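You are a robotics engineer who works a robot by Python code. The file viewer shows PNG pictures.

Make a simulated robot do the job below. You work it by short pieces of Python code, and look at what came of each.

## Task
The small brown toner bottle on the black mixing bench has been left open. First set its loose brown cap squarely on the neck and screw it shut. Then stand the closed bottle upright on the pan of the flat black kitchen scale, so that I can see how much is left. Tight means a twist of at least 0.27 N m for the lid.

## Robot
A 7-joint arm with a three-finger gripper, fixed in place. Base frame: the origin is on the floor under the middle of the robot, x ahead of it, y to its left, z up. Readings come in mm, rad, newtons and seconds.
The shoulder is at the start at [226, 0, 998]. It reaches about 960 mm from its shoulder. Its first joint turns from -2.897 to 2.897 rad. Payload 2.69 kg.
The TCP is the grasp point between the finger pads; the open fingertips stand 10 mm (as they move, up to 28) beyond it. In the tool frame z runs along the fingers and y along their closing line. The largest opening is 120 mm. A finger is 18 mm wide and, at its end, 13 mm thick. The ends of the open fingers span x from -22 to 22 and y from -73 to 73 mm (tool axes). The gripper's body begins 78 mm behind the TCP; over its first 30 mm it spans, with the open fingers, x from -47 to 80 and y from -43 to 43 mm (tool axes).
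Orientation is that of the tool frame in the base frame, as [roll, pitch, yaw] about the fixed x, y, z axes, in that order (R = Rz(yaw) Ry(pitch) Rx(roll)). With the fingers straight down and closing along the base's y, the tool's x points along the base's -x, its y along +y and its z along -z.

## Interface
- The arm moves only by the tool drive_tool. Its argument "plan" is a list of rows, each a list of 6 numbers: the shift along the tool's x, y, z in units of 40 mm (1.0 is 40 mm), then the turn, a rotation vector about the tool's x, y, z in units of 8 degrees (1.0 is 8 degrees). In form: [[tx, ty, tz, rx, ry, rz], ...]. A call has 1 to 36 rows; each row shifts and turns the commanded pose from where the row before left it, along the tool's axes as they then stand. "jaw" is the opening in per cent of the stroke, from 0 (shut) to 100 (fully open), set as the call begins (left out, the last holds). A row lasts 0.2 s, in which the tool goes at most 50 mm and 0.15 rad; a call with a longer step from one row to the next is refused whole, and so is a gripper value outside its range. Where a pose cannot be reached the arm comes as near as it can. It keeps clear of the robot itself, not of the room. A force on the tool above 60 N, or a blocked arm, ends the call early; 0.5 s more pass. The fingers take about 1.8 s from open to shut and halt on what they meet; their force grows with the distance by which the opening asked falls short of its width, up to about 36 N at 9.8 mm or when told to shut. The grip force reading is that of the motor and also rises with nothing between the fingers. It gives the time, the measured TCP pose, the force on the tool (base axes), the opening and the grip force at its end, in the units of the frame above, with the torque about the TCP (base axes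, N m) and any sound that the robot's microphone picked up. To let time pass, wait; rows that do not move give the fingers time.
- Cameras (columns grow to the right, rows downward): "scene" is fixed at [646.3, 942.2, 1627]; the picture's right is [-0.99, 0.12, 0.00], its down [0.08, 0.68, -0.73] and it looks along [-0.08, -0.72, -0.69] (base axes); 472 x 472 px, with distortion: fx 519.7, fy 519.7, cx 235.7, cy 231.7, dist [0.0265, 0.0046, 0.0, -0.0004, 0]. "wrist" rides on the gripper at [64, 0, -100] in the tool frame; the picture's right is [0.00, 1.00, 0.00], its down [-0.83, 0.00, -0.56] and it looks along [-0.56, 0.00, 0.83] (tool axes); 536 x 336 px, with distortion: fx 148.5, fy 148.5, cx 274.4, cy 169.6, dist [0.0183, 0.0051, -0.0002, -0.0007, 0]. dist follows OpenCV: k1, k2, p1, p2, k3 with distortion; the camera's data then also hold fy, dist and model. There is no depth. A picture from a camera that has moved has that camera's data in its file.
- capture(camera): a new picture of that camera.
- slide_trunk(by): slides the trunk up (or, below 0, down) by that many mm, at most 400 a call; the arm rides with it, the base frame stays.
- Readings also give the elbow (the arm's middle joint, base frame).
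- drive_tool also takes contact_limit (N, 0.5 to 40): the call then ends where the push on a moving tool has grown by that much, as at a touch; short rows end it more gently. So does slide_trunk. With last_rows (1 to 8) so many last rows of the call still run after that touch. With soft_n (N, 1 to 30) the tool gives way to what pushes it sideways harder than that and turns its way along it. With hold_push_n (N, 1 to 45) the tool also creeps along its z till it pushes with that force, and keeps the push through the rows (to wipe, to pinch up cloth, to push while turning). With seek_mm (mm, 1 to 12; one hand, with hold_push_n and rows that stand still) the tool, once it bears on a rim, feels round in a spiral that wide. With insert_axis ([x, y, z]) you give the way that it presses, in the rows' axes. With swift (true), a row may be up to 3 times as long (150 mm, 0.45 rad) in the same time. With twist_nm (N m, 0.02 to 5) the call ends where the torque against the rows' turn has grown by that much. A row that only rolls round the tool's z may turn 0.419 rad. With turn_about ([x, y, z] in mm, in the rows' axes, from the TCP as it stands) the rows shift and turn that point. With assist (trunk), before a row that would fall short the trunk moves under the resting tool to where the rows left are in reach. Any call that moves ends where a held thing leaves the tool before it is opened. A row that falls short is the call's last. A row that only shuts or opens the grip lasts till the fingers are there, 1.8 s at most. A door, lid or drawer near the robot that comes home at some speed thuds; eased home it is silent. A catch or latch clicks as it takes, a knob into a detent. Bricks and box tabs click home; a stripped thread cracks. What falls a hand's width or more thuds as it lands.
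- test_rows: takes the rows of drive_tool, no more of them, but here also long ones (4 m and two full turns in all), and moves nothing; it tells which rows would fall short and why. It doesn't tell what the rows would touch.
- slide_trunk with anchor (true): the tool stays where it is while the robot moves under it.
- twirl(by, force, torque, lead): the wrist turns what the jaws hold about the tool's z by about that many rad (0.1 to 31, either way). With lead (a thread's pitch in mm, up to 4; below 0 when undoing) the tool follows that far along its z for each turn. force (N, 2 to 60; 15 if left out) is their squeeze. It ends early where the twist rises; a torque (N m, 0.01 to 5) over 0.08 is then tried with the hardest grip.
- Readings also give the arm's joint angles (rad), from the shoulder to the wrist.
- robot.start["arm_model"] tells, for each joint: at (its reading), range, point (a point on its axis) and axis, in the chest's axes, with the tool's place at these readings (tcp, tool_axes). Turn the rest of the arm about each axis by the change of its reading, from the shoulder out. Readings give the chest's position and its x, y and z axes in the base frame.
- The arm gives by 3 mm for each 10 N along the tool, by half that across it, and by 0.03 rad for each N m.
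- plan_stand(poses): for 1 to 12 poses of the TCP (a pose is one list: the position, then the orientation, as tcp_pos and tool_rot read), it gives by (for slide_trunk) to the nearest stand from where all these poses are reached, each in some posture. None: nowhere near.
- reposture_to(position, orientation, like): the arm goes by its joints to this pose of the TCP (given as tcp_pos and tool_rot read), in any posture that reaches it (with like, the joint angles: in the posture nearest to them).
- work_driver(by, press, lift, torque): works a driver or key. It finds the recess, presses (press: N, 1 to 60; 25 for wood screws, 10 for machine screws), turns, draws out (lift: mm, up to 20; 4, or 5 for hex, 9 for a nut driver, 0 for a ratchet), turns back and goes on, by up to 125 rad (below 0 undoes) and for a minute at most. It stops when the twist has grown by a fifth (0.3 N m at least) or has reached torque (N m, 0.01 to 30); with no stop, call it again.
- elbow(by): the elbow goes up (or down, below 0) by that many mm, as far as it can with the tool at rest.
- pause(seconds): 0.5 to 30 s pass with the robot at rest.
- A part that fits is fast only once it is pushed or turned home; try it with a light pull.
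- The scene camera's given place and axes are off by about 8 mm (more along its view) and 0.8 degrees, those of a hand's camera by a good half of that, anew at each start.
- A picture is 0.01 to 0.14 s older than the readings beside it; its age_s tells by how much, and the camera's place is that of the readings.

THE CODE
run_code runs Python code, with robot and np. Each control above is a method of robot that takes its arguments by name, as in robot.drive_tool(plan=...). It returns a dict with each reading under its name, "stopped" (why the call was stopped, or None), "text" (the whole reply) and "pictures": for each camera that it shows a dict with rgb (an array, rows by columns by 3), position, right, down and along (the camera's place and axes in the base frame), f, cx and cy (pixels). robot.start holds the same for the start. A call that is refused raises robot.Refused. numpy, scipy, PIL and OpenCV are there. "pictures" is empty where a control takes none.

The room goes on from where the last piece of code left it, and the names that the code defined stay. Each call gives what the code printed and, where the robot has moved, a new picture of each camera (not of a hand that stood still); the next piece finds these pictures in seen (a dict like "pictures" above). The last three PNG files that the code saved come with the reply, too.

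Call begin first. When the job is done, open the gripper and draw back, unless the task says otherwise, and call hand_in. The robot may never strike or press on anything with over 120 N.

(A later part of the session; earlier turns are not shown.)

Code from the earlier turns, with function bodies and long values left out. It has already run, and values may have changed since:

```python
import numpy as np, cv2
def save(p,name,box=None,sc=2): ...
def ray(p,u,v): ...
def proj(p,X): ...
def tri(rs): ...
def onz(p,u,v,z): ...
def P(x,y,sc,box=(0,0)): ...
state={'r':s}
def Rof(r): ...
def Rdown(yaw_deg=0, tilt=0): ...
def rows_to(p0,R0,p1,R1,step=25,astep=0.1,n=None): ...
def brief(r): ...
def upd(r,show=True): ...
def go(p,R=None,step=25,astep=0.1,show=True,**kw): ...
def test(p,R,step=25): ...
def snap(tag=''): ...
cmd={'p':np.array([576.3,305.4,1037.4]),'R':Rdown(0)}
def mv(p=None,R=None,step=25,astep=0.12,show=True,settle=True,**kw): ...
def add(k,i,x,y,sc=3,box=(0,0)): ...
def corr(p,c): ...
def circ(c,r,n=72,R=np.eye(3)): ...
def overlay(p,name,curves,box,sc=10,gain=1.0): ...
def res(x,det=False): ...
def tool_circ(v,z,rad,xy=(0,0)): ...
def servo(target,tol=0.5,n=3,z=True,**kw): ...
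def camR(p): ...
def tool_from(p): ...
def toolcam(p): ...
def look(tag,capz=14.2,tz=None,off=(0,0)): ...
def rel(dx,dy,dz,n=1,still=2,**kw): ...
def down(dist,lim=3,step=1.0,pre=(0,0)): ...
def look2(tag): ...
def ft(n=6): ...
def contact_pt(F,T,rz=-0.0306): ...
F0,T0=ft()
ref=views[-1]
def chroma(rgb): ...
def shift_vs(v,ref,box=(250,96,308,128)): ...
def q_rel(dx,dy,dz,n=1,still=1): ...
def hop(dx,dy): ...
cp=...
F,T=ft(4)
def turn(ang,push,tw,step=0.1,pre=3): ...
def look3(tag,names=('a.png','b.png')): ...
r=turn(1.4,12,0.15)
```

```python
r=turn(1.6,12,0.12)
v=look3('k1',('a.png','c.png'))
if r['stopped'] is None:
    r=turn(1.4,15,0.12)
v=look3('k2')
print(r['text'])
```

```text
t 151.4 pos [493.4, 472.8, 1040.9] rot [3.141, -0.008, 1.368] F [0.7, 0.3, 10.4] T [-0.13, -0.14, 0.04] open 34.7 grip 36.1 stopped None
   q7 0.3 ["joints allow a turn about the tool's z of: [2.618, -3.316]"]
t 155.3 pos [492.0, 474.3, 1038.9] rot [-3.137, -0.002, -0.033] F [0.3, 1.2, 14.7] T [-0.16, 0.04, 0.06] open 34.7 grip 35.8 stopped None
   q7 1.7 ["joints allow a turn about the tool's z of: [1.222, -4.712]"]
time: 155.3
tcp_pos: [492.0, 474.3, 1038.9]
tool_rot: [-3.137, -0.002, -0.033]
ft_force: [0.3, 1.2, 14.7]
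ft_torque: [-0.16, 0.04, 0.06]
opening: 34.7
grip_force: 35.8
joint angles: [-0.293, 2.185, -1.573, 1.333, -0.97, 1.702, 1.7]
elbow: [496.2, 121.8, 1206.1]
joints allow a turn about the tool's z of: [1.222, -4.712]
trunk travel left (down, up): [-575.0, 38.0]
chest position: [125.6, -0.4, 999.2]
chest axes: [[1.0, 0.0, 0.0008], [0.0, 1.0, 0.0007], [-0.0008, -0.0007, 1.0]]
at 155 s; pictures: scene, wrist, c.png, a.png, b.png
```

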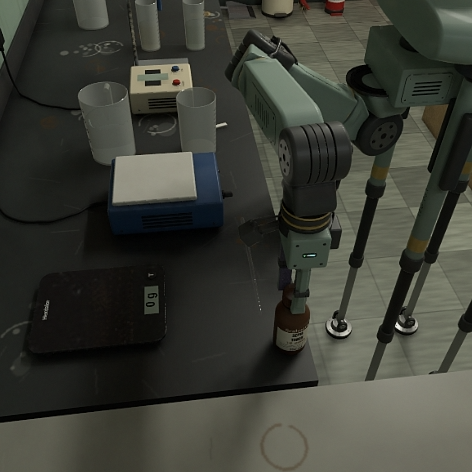

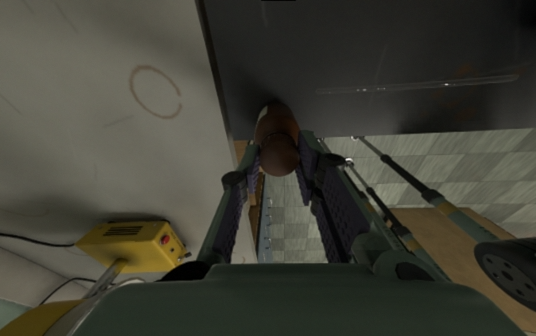

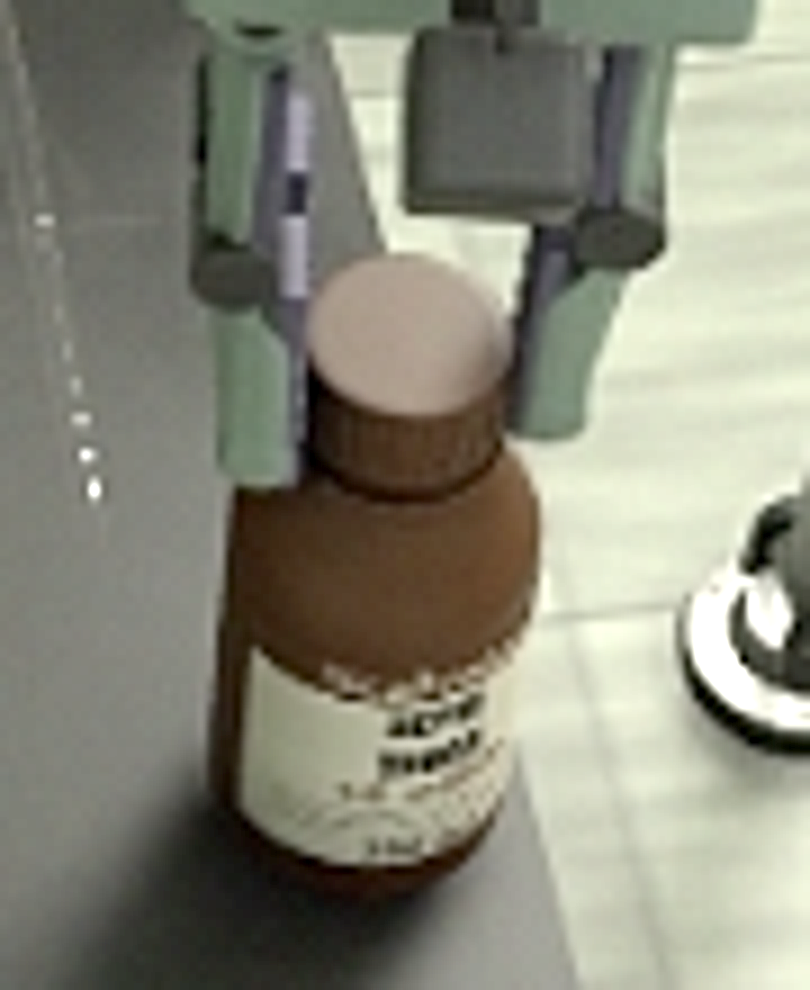

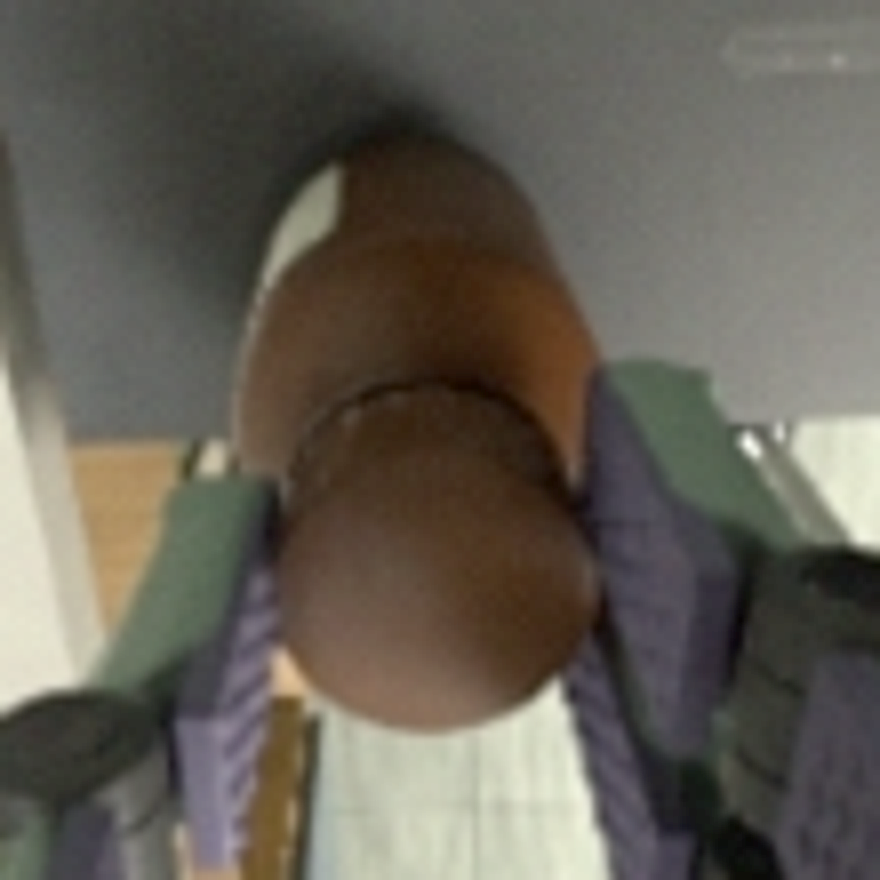

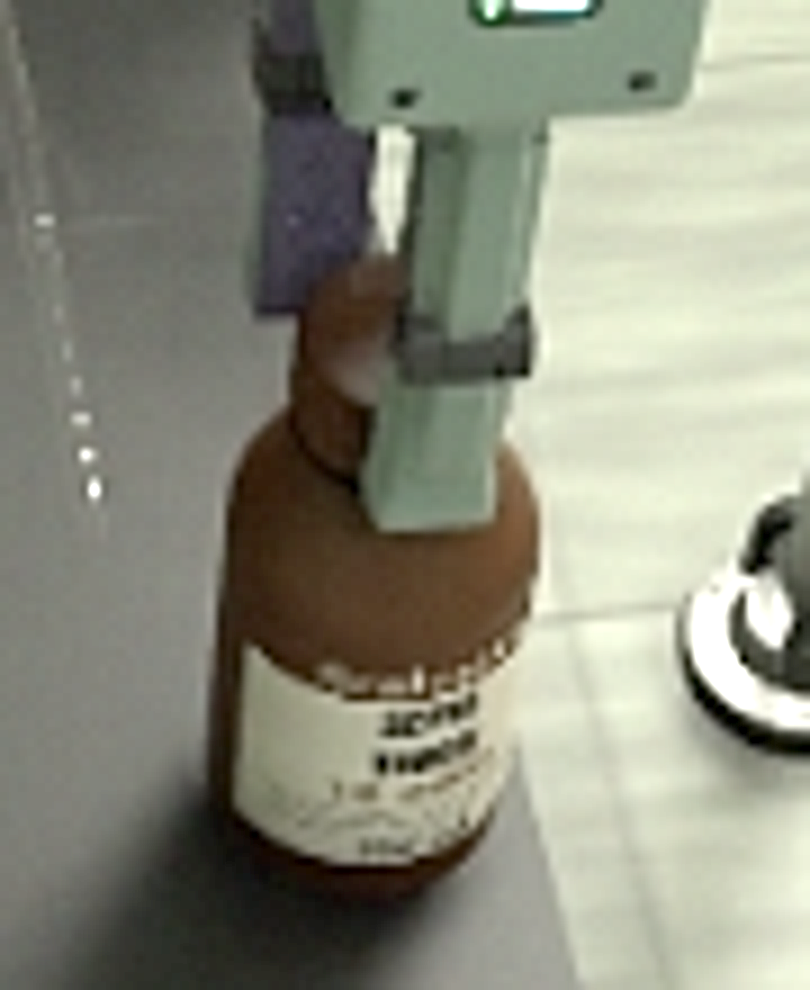

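```python
r=turn(1.0,22,0.15,step=0.06,pre=5)
F,T=ft(3);print(F.round(2),T.round(3))
v=look3('k3')
print(r['text'])
```

```text
t 162.4 pos [492.2, 473.7, 1039.8] rot [-3.141, 0.003, -1.027] F [-0.3, -0.5, 23.2] T [-0.35, 0.05, 0.13] open 34.7 grip 36.3 stopped None
   q7 2.691 ["joints allow a turn about the tool's z of: [0.175, -5.76]"]
[ 1.09 -1.7  22.82] [-0.357  0.13   0.087]
time: 162.4
tcp_pos: [492.2, 473.7, 1039.8]
tool_rot: [-3.141, 0.003, -1.027]
ft_force: [-0.3, -0.5, 23.2]
ft_torque: [-0.35, 0.05, 0.13]
opening: 34.7
grip_force: 36.3
joint angles: [-0.293, 2.189, -1.58, 1.333, -0.963, 1.7, 2.691]
elbow: [494.9, 116.2, 1203.5]
joints allow a turn about the tool's z of: [0.175, -5.76]
trunk travel left (down, up): [-575.0, 38.0]
chest position: [125.3, -0.9, 999.3]
chest axes: [[1.0, 0.0, 0.0012], [0.0, 1.0, 0.0014], [-0.0012, -0.0014, 1.0]]
at 164 s; pictures: scene, wrist, a.png, b.png
```

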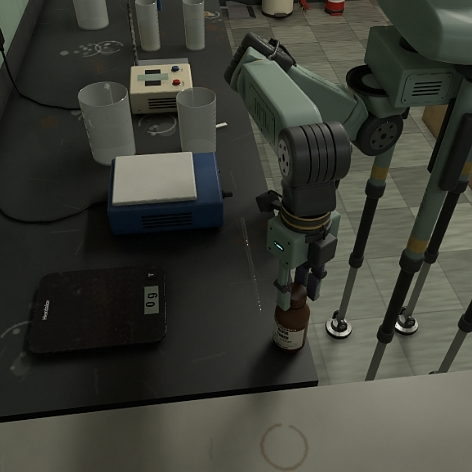

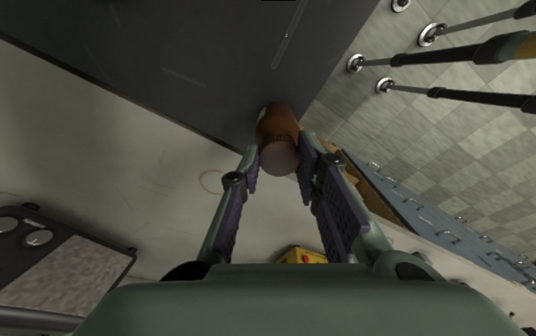

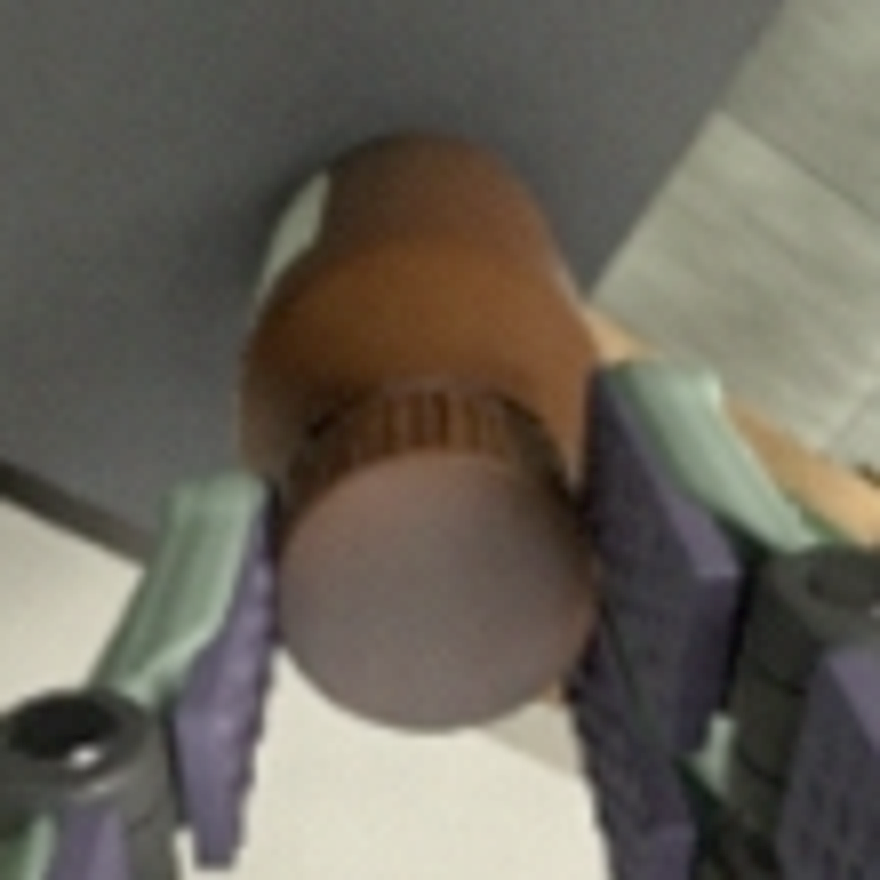

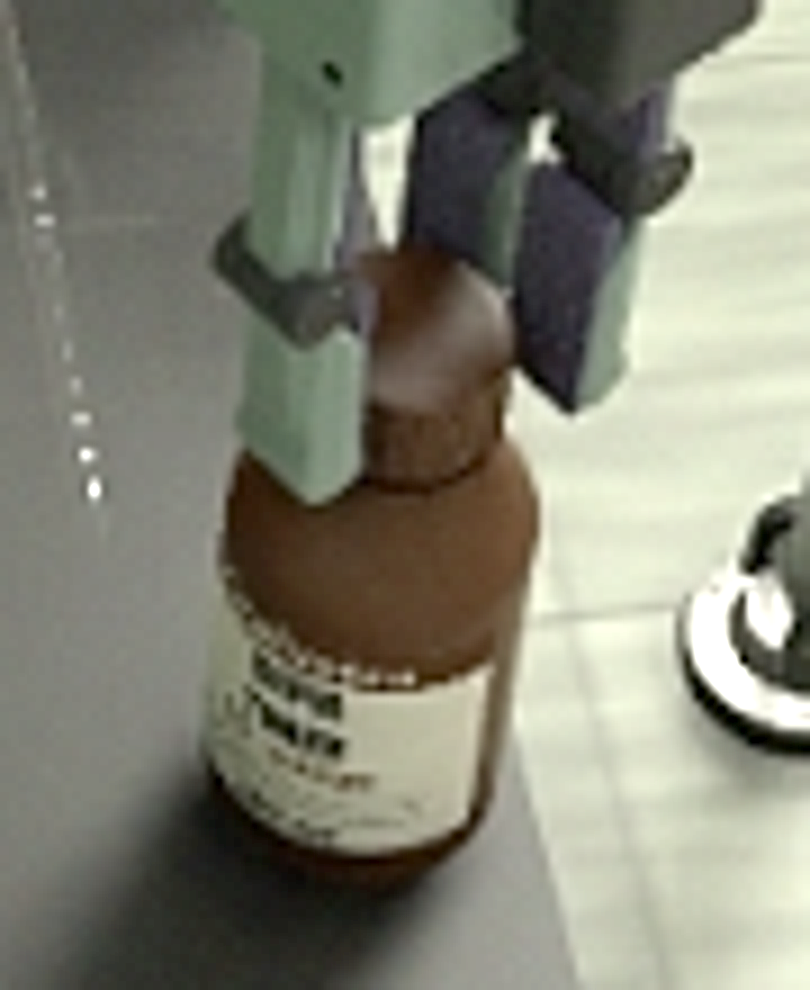

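```python
r=upd(robot.drive_tool(plan=[[0]*6]*8,hold_push_n=2))
F,T=ft(2);print(F.round(2),T.round(3))
r=upd(robot.drive_tool(plan=[[0]*6]*4,jaw=45))
v=look3('l0',('c.png','b.png'))
print(tool_from(v['w'])[0])
def roll(ang,step=0.25,**kw):
    n=int(np.ceil(abs(ang)/step))
    return upd(robot.drive_tool(plan=[[0,0,0,0,0,ang/n/np.radians(8)]]*n+[[0]*6]*2,**kw))
w=toolcam(v['w']);tz=state['r']['tcp_pos'][2]
overlay(w,'a.png',[circ([0,0,14.2],18.1),circ([0,0,30.6],18.1),circ([0,0,tz-982],26.2),circ([0,0,tz-905],26.2)],(235,95,325,185),12,1.9)
```

```text
t 165.6 pos [493.1, 474.3, 1038.5] rot [3.139, 0.005, -1.033] F [-1.3, -0.5, 2.0] T [-0.06, 0.15, -0.02] open 34.7 grip 35.8 stopped None
[-1.6   0.14  2.29] [-0.11   0.12  -0.005]
t 168.0 pos [493.0, 475.2, 1038.2] rot [-3.138, 0.0, -1.034] F [0.5, 0.7, 0.2] T [0.0, 0.02, -0.02] open 53.9 grip 0.0 stopped None
[ 492.88131767  473.10479515 1038.317239  ]
at 168 s; pictures: scene, wrist, c.png, b.png, a.png
```

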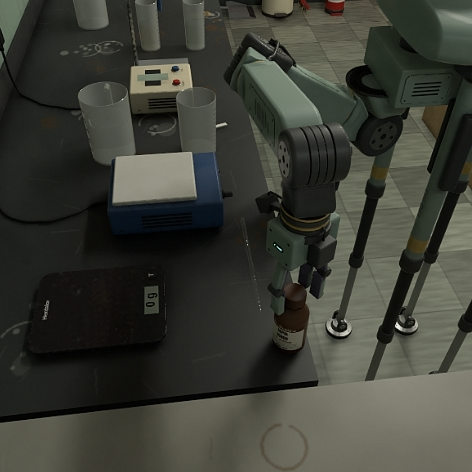

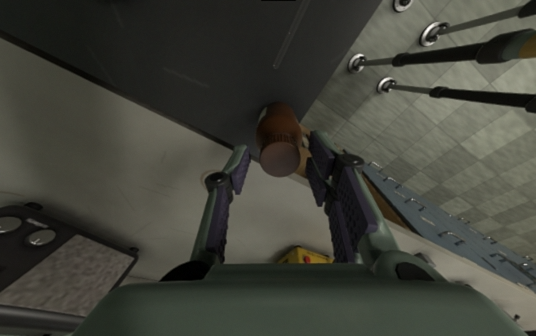

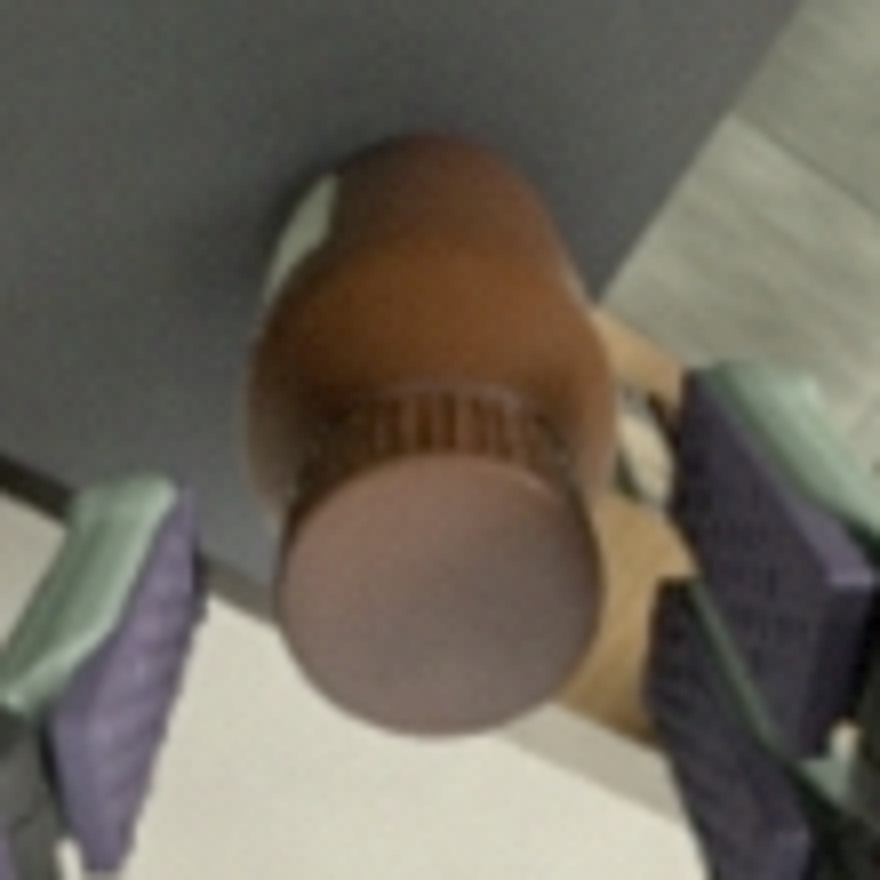

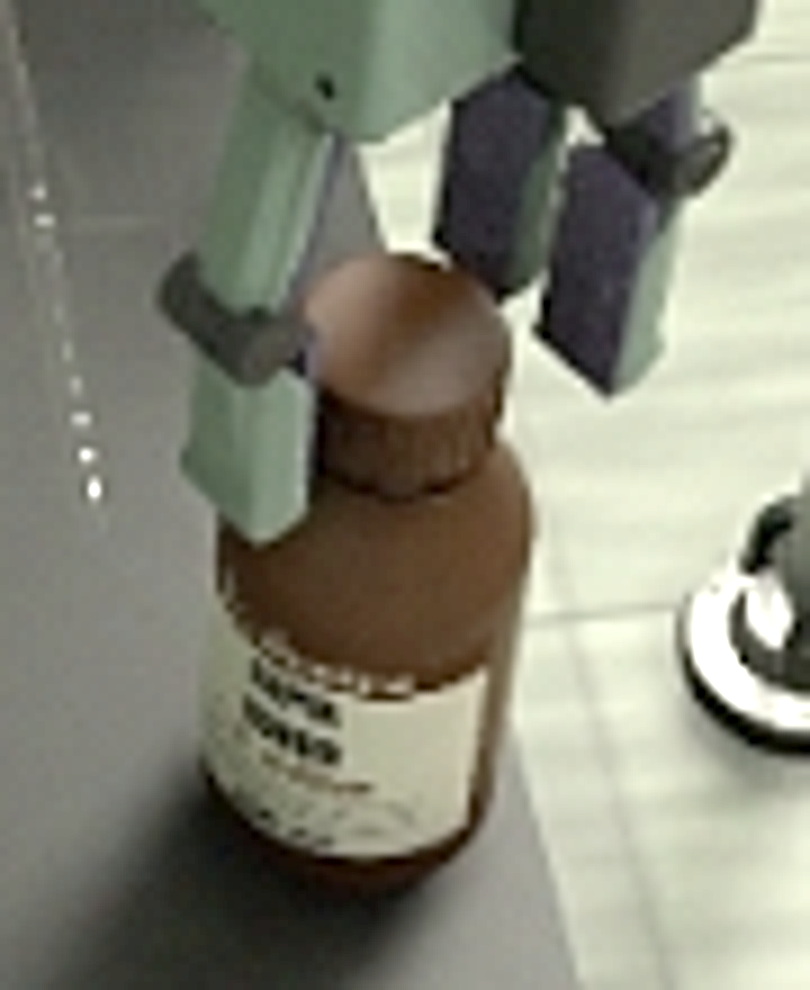

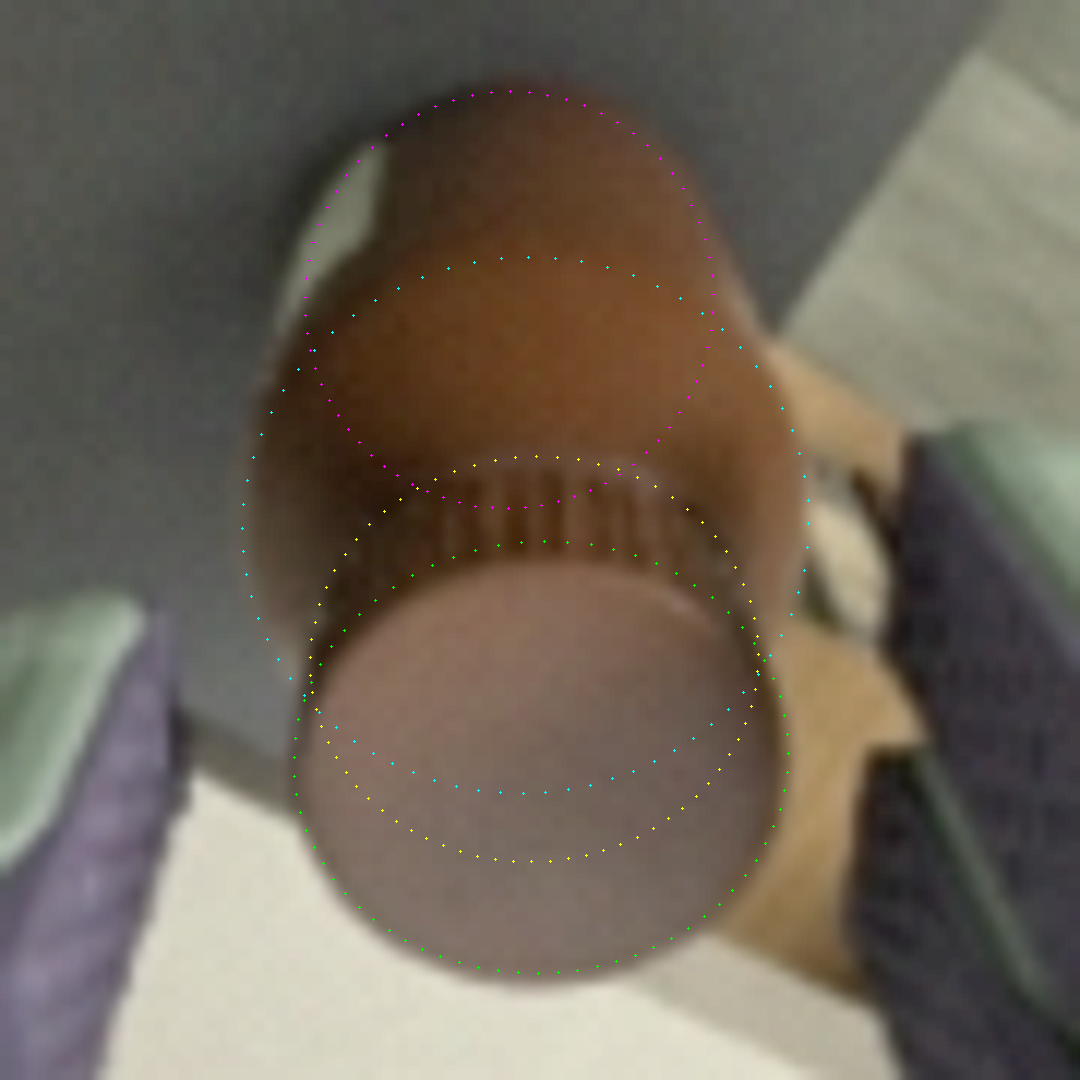

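```python
cmd['p']=np.array([493.,474.,1038.3]);cmd['R']=Rof(state['r'])
rel(0,0,-6,n=2,still=0)
roll(-2.6);roll(-2.5)
r=state['r'];print(r['joint angles'],r['elbow'])
def lookcap(tag,capz=None):
    v=snap(tag);w=toolcam(v['w']);tz=(tool_from(v['w'])[0][2]+v['pos'][2])/2
    capz=tz-1024.6 if capz is None else capz
    overlay(w,'a.png',[circ([0,0,capz],18.1),circ([0,0,capz+16.4],18.1),circ([0,0,capz+42.6],26.2),circ([0,0,capz+119.6],26.2)],(235,95,325,185),12,1.9)
    print('tool from cam',tool_from(v['w'])[0].round(1))
    return v
v=lookcap('l1')
```

```text
t 168.8 pos [493.3, 475.0, 1043.3] rot [-3.138, 0.001, -1.034] F [-0.4, 0.2, 0.3] T [-0.05, -0.01, 0.0] open 53.9 grip 0.1 stopped None
t 171.4 pos [493.0, 475.1, 1043.6] rot [-3.135, -0.002, 1.569] F [0.0, -0.1, 0.4] T [0.01, 0.01, 0.0] open 53.9 grip 0.0 stopped None
t 174.0 pos [493.5, 474.1, 1043.1] rot [-3.141, 0.003, -2.221] F [-0.5, 1.1, 0.4] T [-0.02, 0.01, 0.02] open 53.9 grip 0.0 stopped None
[-0.339, 1.95, -1.272, 1.318, -1.257, 1.936, -2.292] [526.0, 142.8, 1140.2]
tool from cam [ 492.3  472.6 1044.4]
at 174 s; pictures: scene, wrist, a.png
```

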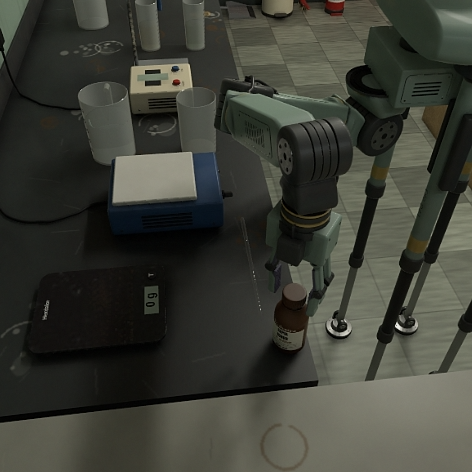

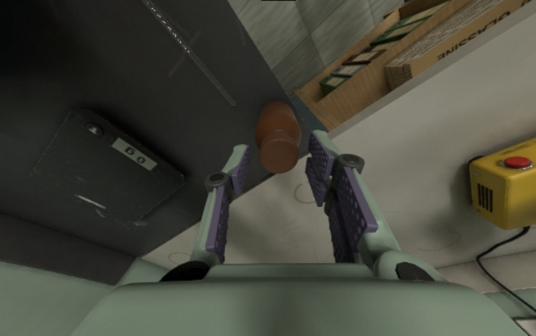

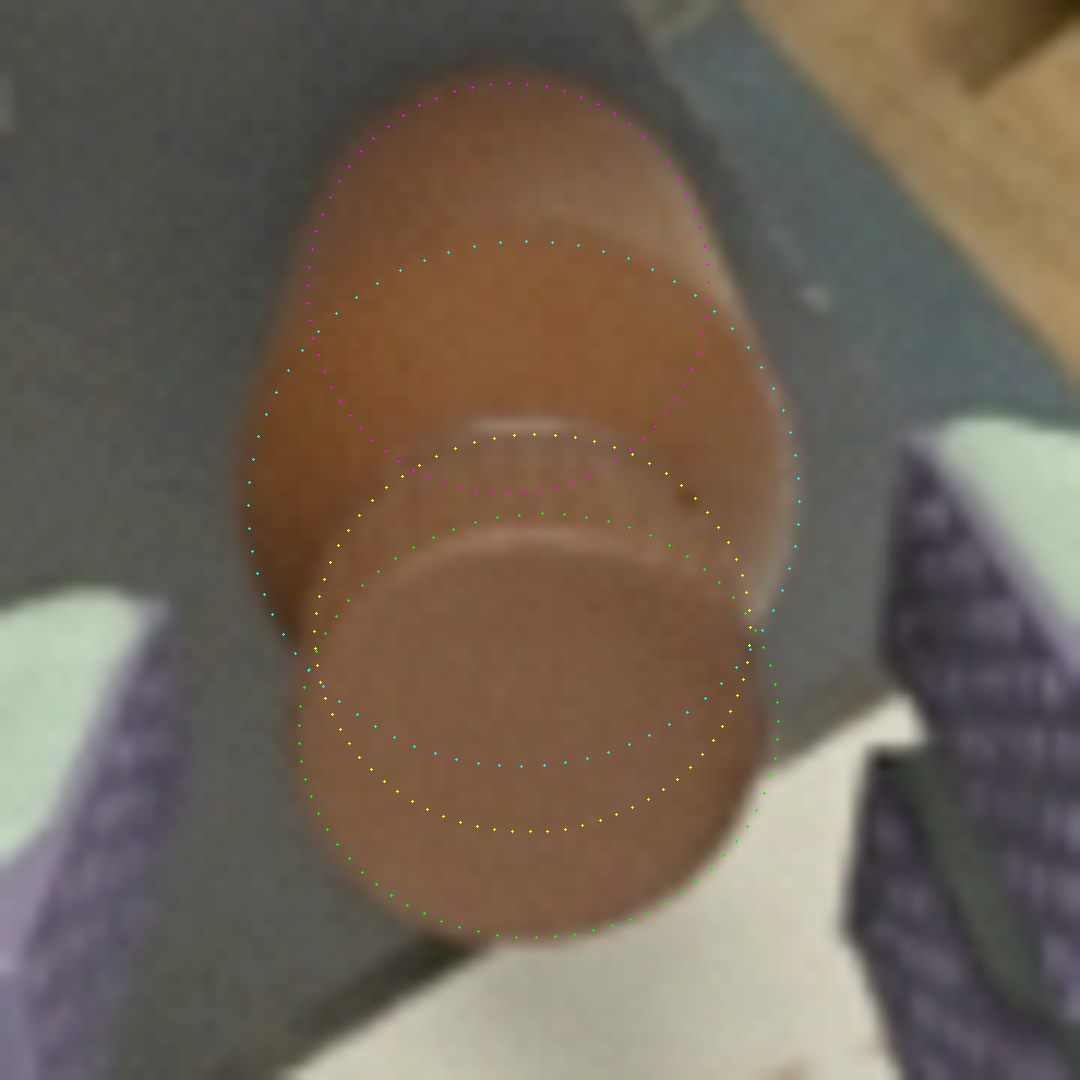

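```python
rel(0,0,6,n=3)
r=upd(robot.drive_tool(plan=[[0]*6]*3,jaw=34))
r=upd(robot.drive_tool(plan=[[0]*6]*4,jaw=0))
F,T=ft(2);print(F.round(2),T.round(3))
rel(0,0,-6,n=4)
F,T=ft(3);print('lifted',F.round(2),T.round(3))
v=lookcap('m0',13.2)
overlay(v['s'],'b.png',[],(250,255,340,365),9,2.0)
```

```text
t 175.1 pos [493.0, 475.0, 1037.6] rot [-3.141, 0.003, -2.223] F [-0.4, -0.1, -0.8] T [-0.02, 0.0, -0.03] open 53.9 grip 0.1 stopped None
t 176.1 pos [493.0, 475.0, 1037.6] rot [-3.141, 0.003, -2.223] F [-0.2, 0.2, 0.6] T [0.03, 0.03, 0.02] open 40.8 grip 0.1 stopped None
t 177.7 pos [493.1, 475.0, 1037.6] rot [-3.141, 0.003, -2.223] F [0.8, -0.4, -1.1] T [0.02, -0.03, 0.0] open 34.5 grip 35.7 stopped None
[ 0.44 -0.09  0.18] [-0.005  0.025 -0.02 ]
t 180.0 pos [492.7, 475.8, 1043.3] rot [-3.141, 0.003, -2.223] F [0.2, -0.7, -2.0] T [-0.01, 0.01, -0.01] open 34.5 grip 35.9 stopped None
lifted [ 0.1  -0.13 -2.23] [-0.007 -0.01   0.023]
tool from cam [ 492.2  474.7 1044.3]
at 182 s; pictures: scene, wrist, a.png, b.png
```

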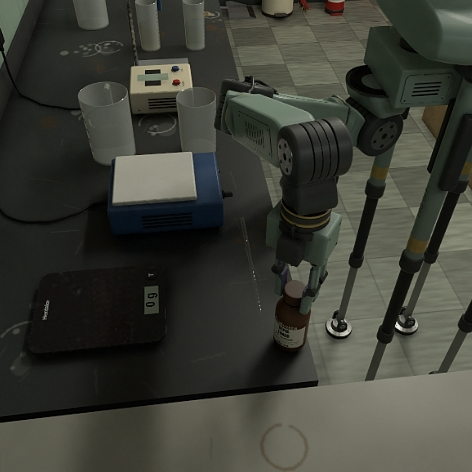

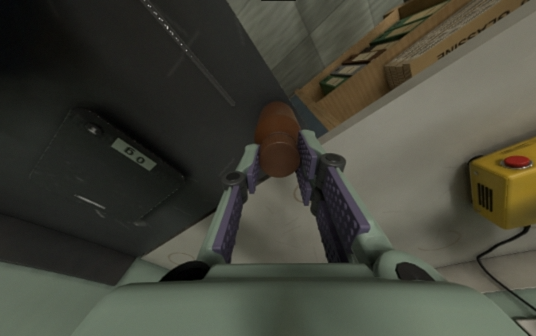

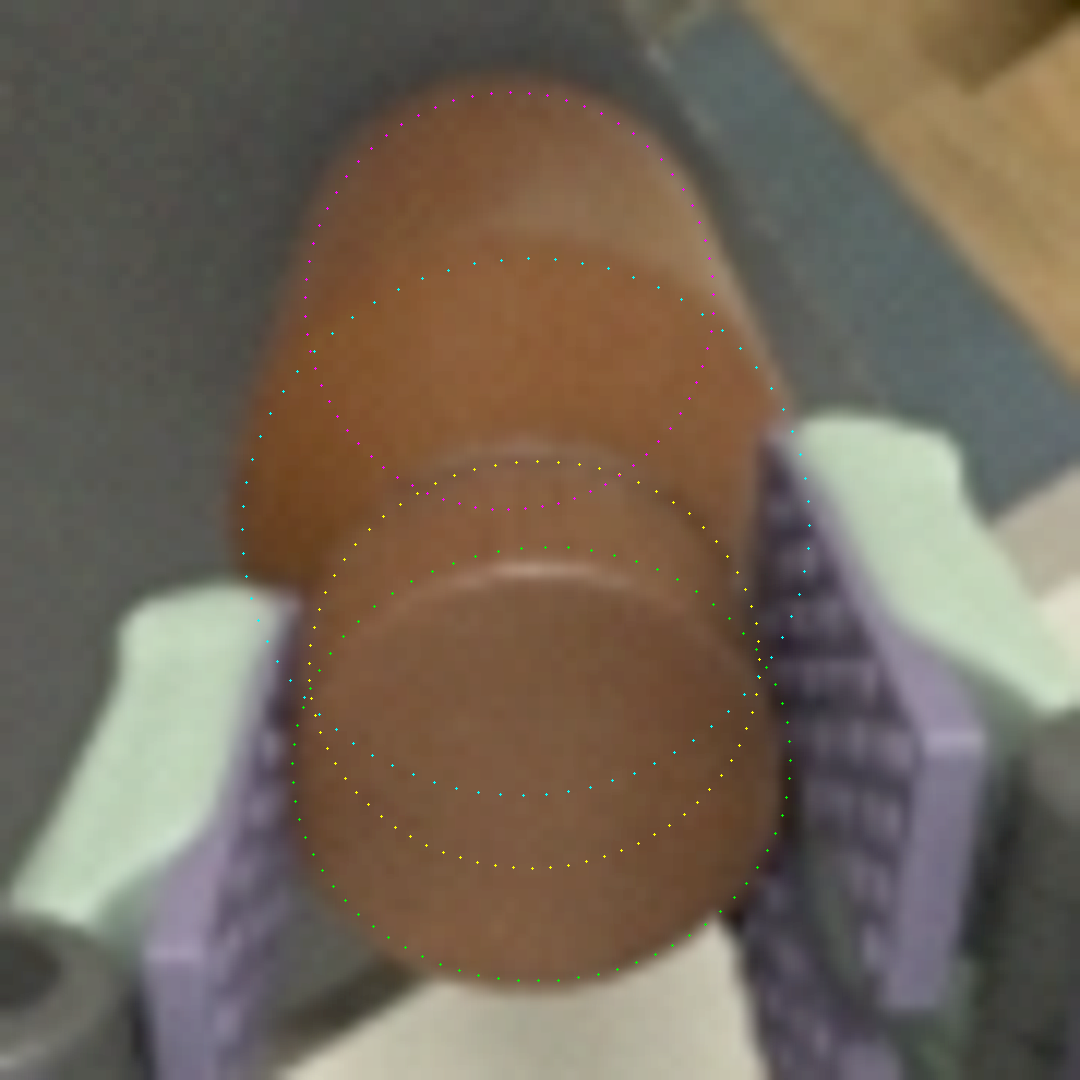

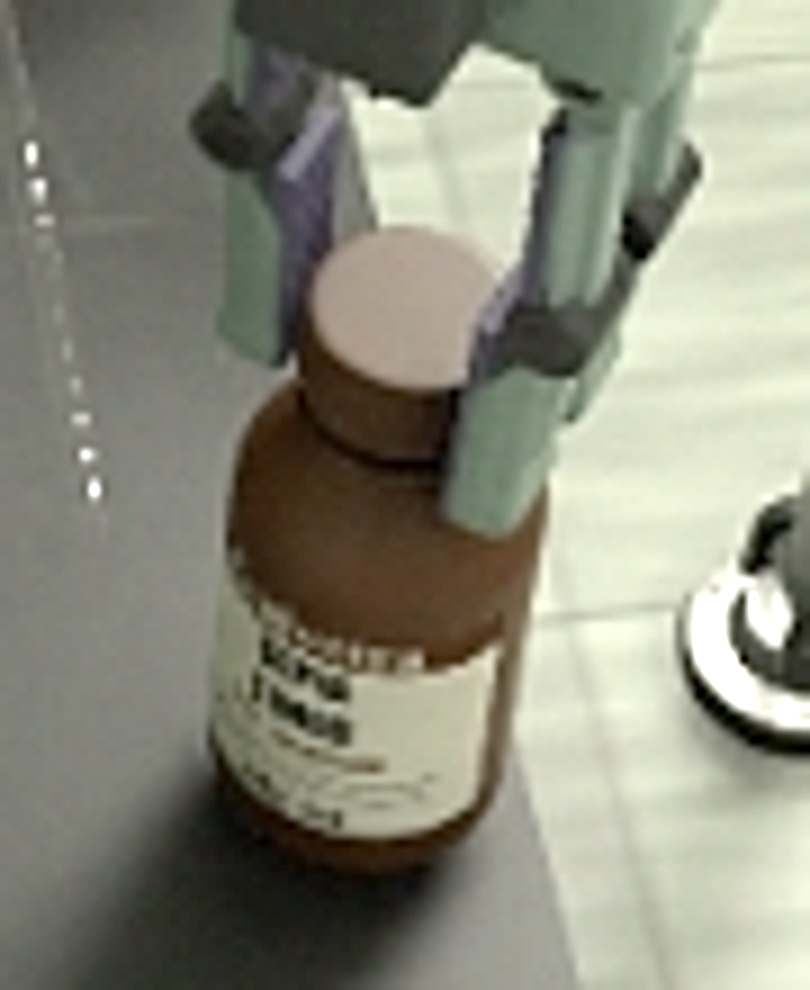

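```python
cmd['p']=np.array([492.7,475.2,1043.7]);cmd['R']=Rdown(np.degrees(-2.223+np.pi))
mv([493,475,1049],step=3,settle=False)
mv([585,475,1049],step=10)
down(16,3,1.0)
r=upd(robot.drive_tool(plan=[[0]*6]*10,hold_push_n=30))
F,T=ft(2);print(F.round(2),T.round(3))
v=look3('m1',('a.png','c.png'))
for i in range(4):
    r=turn(0.1,30,0.45,step=0.025,pre=0)
F,T=ft(3);print(F.round(2),T.round(3))
v=look3('m2')
```

```text
t 182.4 pos [492.7, 474.4, 1050.1] rot [-3.141, 0.001, -2.223] F [-0.3, 0.2, -2.2] T [0.01, 0.02, 0.01] open 34.5 grip 35.7 stopped None
   elbow [523.6, 143.7, 1143.6] q [-0.344, 1.957, -1.269, 1.304, -1.253, 1.944, -2.293]
t 184.9 pos [586.5, 473.2, 1050.5] rot [-3.141, 0.003, -2.223] F [-1.1, -1.1, -2.0] T [0.0, -0.02, 0.0] open 34.5 grip 35.4 stopped None
   elbow [524.1, 145.8, 1140.6] q [-0.36, 1.953, -1.325, 1.033, -1.347, 1.965, -2.576]
t 188.2 pos [585.7, 476.0, 1037.9] rot [-3.141, 0.001, -2.223] F [0.6, 1.2, -1.9] T [-0.01, -0.02, 0.01] open 34.5 grip 35.6 stopped stopped in row 14: the force on the tool changed by as much as was asked; the commanded pose now lies on the row's line, as far along as the tool got
t 188.8 pos [585.8, 476.0, 1038.0] rot [-3.141, 0.001, -2.223] F [1.5, 0.1, -2.7] T [-0.01, -0.01, -0.03] open 34.5 grip 36.0 stopped None
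mean [0.06, 0.09, -2.39]
t 190.9 pos [585.0, 474.4, 1035.6] rot [-3.141, 0.01, -2.221] F [3.2, 1.9, 27.0] T [-0.08, -0.06, -0.01] open 34.5 grip 35.2 stopped None
[ 3.54  1.84 26.9 ] [-0.095 -0.06   0.   ]
t 193.0 pos [586.0, 473.4, 1035.6] rot [-3.14, 0.006, -2.317] F [2.4, -0.5, 28.6] T [-0.26, 0.03, 0.18] open 34.5 grip 35.7 stopped None
   q7 -2.466 ["joints allow a turn about the tool's z of: [5.411, -0.524]"]
t 194.3 pos [584.2, 473.2, 1036.0] rot [-3.141, 0.007, -2.418] F [2.3, 0.3, 27.8] T [-0.24, -0.04, 0.11] open 34.5 grip 35.9 stopped None
   q7 -2.363 ["joints allow a turn about the tool's z of: [5.411, -0.524]"]
t 195.5 pos [584.3, 473.4, 1036.3] rot [3.14, 0.007, -2.511] F [2.1, -1.5, 27.6] T [-0.24, -0.07, 0.19] open 34.5 grip 35.3 stopped None
   q7 -2.265 ["joints allow a turn about the tool's z of: [5.236, -0.698]"]
t 196.6 pos [584.1, 473.8, 1036.3] rot [3.139, 0.004, -2.612] F [0.1, -1.4, 27.8] T [-0.29, -0.07, 0.19] open 34.5 grip 35.9 stopped None
   q7 -2.166 ["joints allow a turn about the tool's z of: [5.236, -0.873]"]
[ 0.32 -1.04 27.84] [-0.207 -0.037  0.137]
at 198 s; pictures: scene, wrist, c.png, a.png, b.png
```

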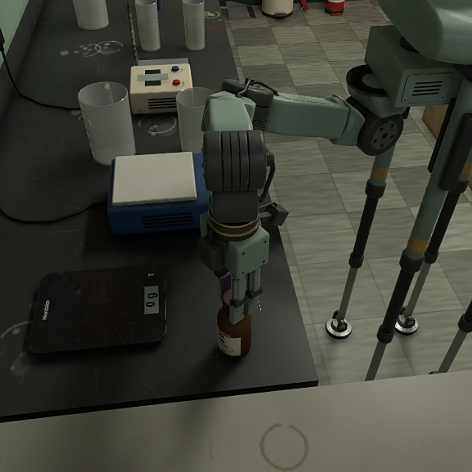

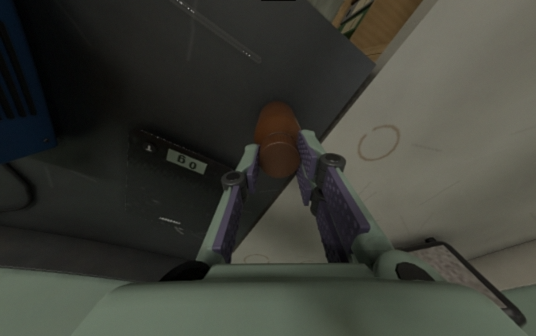

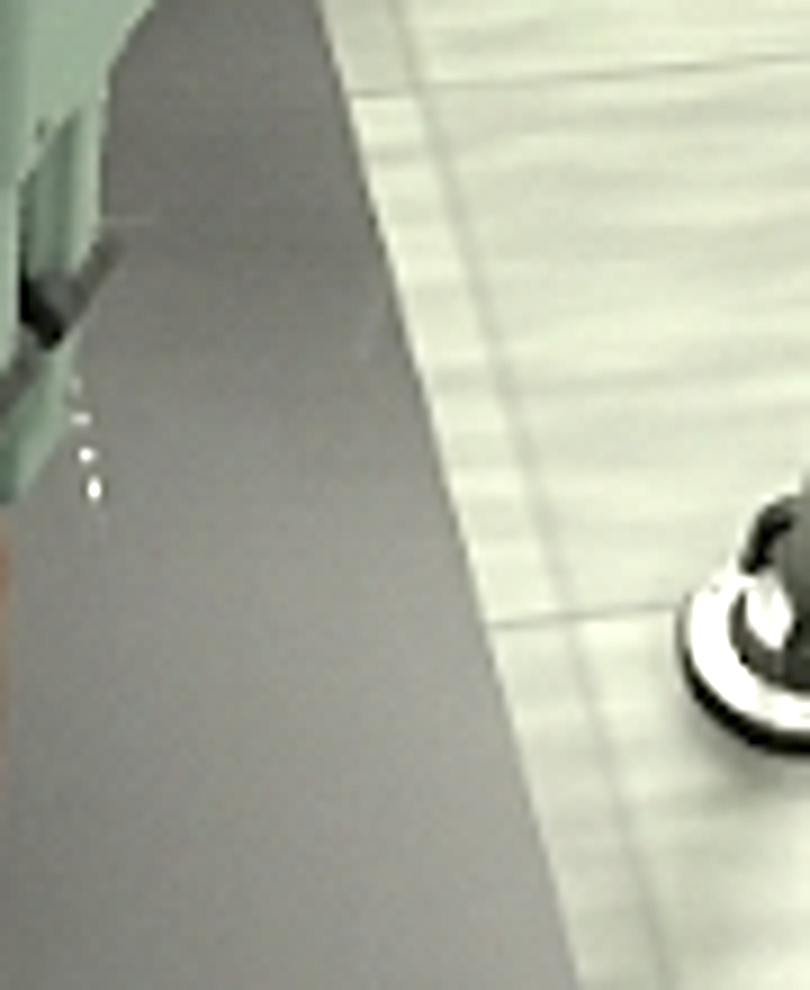

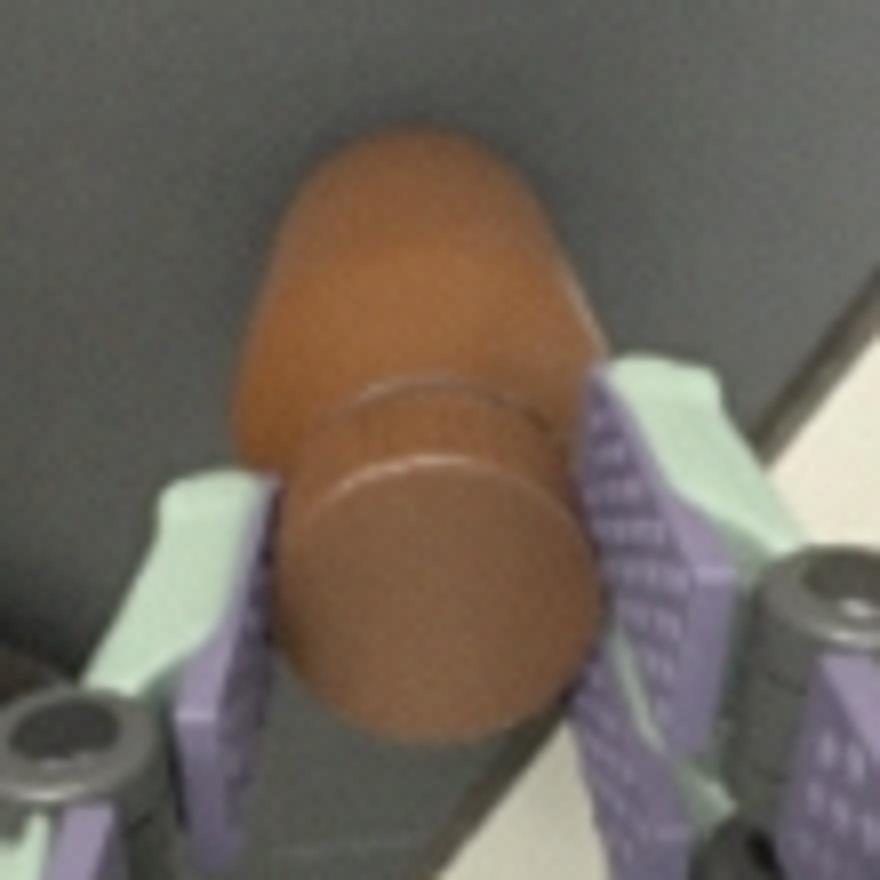

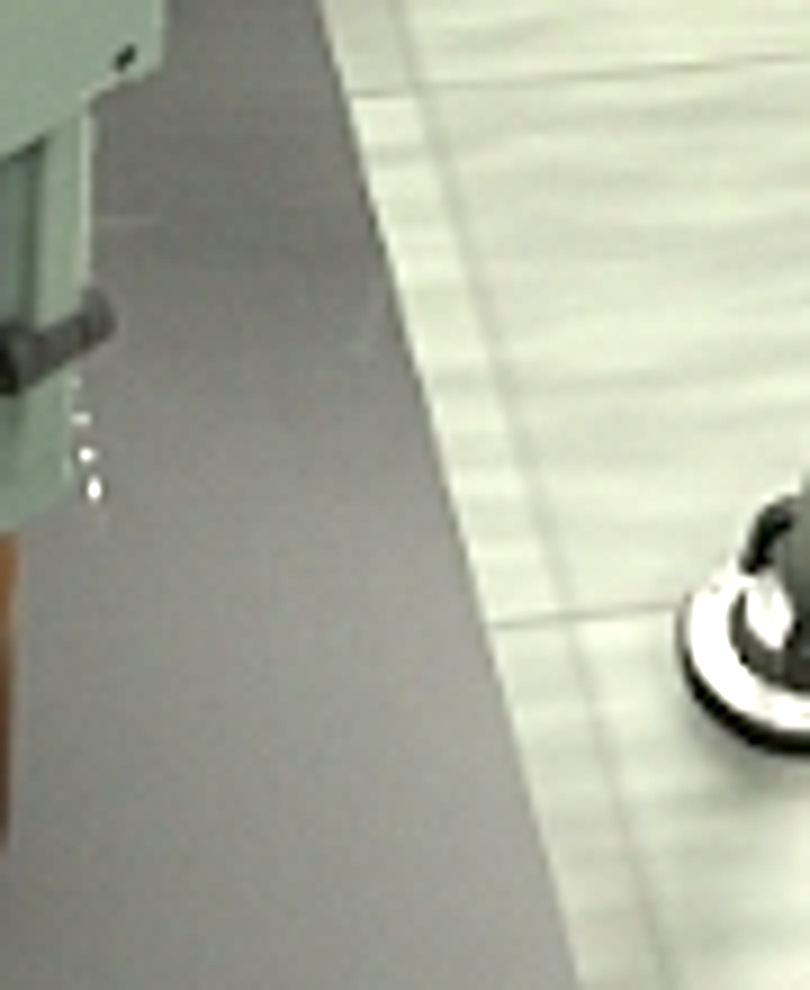

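```python
def look3(tag,names=('a.png','b.png')):
    v=snap(tag)
    overlay(v['w'],names[0],[],(225,85,335,195),8,1.8)
    overlay(v['s'],names[1],[],(190,260,280,370),9,2.0)
    return v
r=upd(robot.drive_tool(plan=[[0]*6]*8,hold_push_n=45))
for i in range(3):
    r=turn(0.1,45,0.45,step=0.025,pre=0)
v=look3('m3')
F,T=ft(2);print(F.round(2),T.round(3),state['r']['tcp_pos'])
```

```text
t 200.0 pos [583.7, 472.8, 1037.2] rot [3.132, 0.008, -2.619] F [3.0, 1.7, 42.5] T [-0.24, -0.08, 0.01] open 34.5 grip 35.5 stopped None
t 201.5 pos [583.6, 472.8, 1037.1] rot [3.136, 0.008, -2.708] F [1.1, -1.3, 43.2] T [-0.12, 0.0, 0.33] open 34.5 grip 35.7 stopped None
   q7 -2.068 ["joints allow a turn about the tool's z of: [5.061, -0.873]"]
t 202.7 pos [581.8, 472.9, 1035.6] rot [3.133, 0.009, -2.811] F [1.3, -2.8, 43.7] T [-0.23, -0.06, 0.34] open 34.5 grip 36.0 stopped None
   q7 -1.965 ["joints allow a turn about the tool's z of: [5.061, -1.047]"]
t 203.8 pos [581.5, 473.0, 1035.6] rot [3.132, 0.007, -2.904] F [1.4, -1.8, 40.5] T [-0.16, -0.07, 0.29] open 34.5 grip 35.9 stopped None
   q7 -1.871 ["joints allow a turn about the tool's z of: [4.887, -1.047]"]
[ 1.14 -1.36 41.28] [-0.18  -0.065  0.19 ] [581.5, 473.0, 1035.6]
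at 205 s; pictures: scene, wrist, a.png, b.png
```

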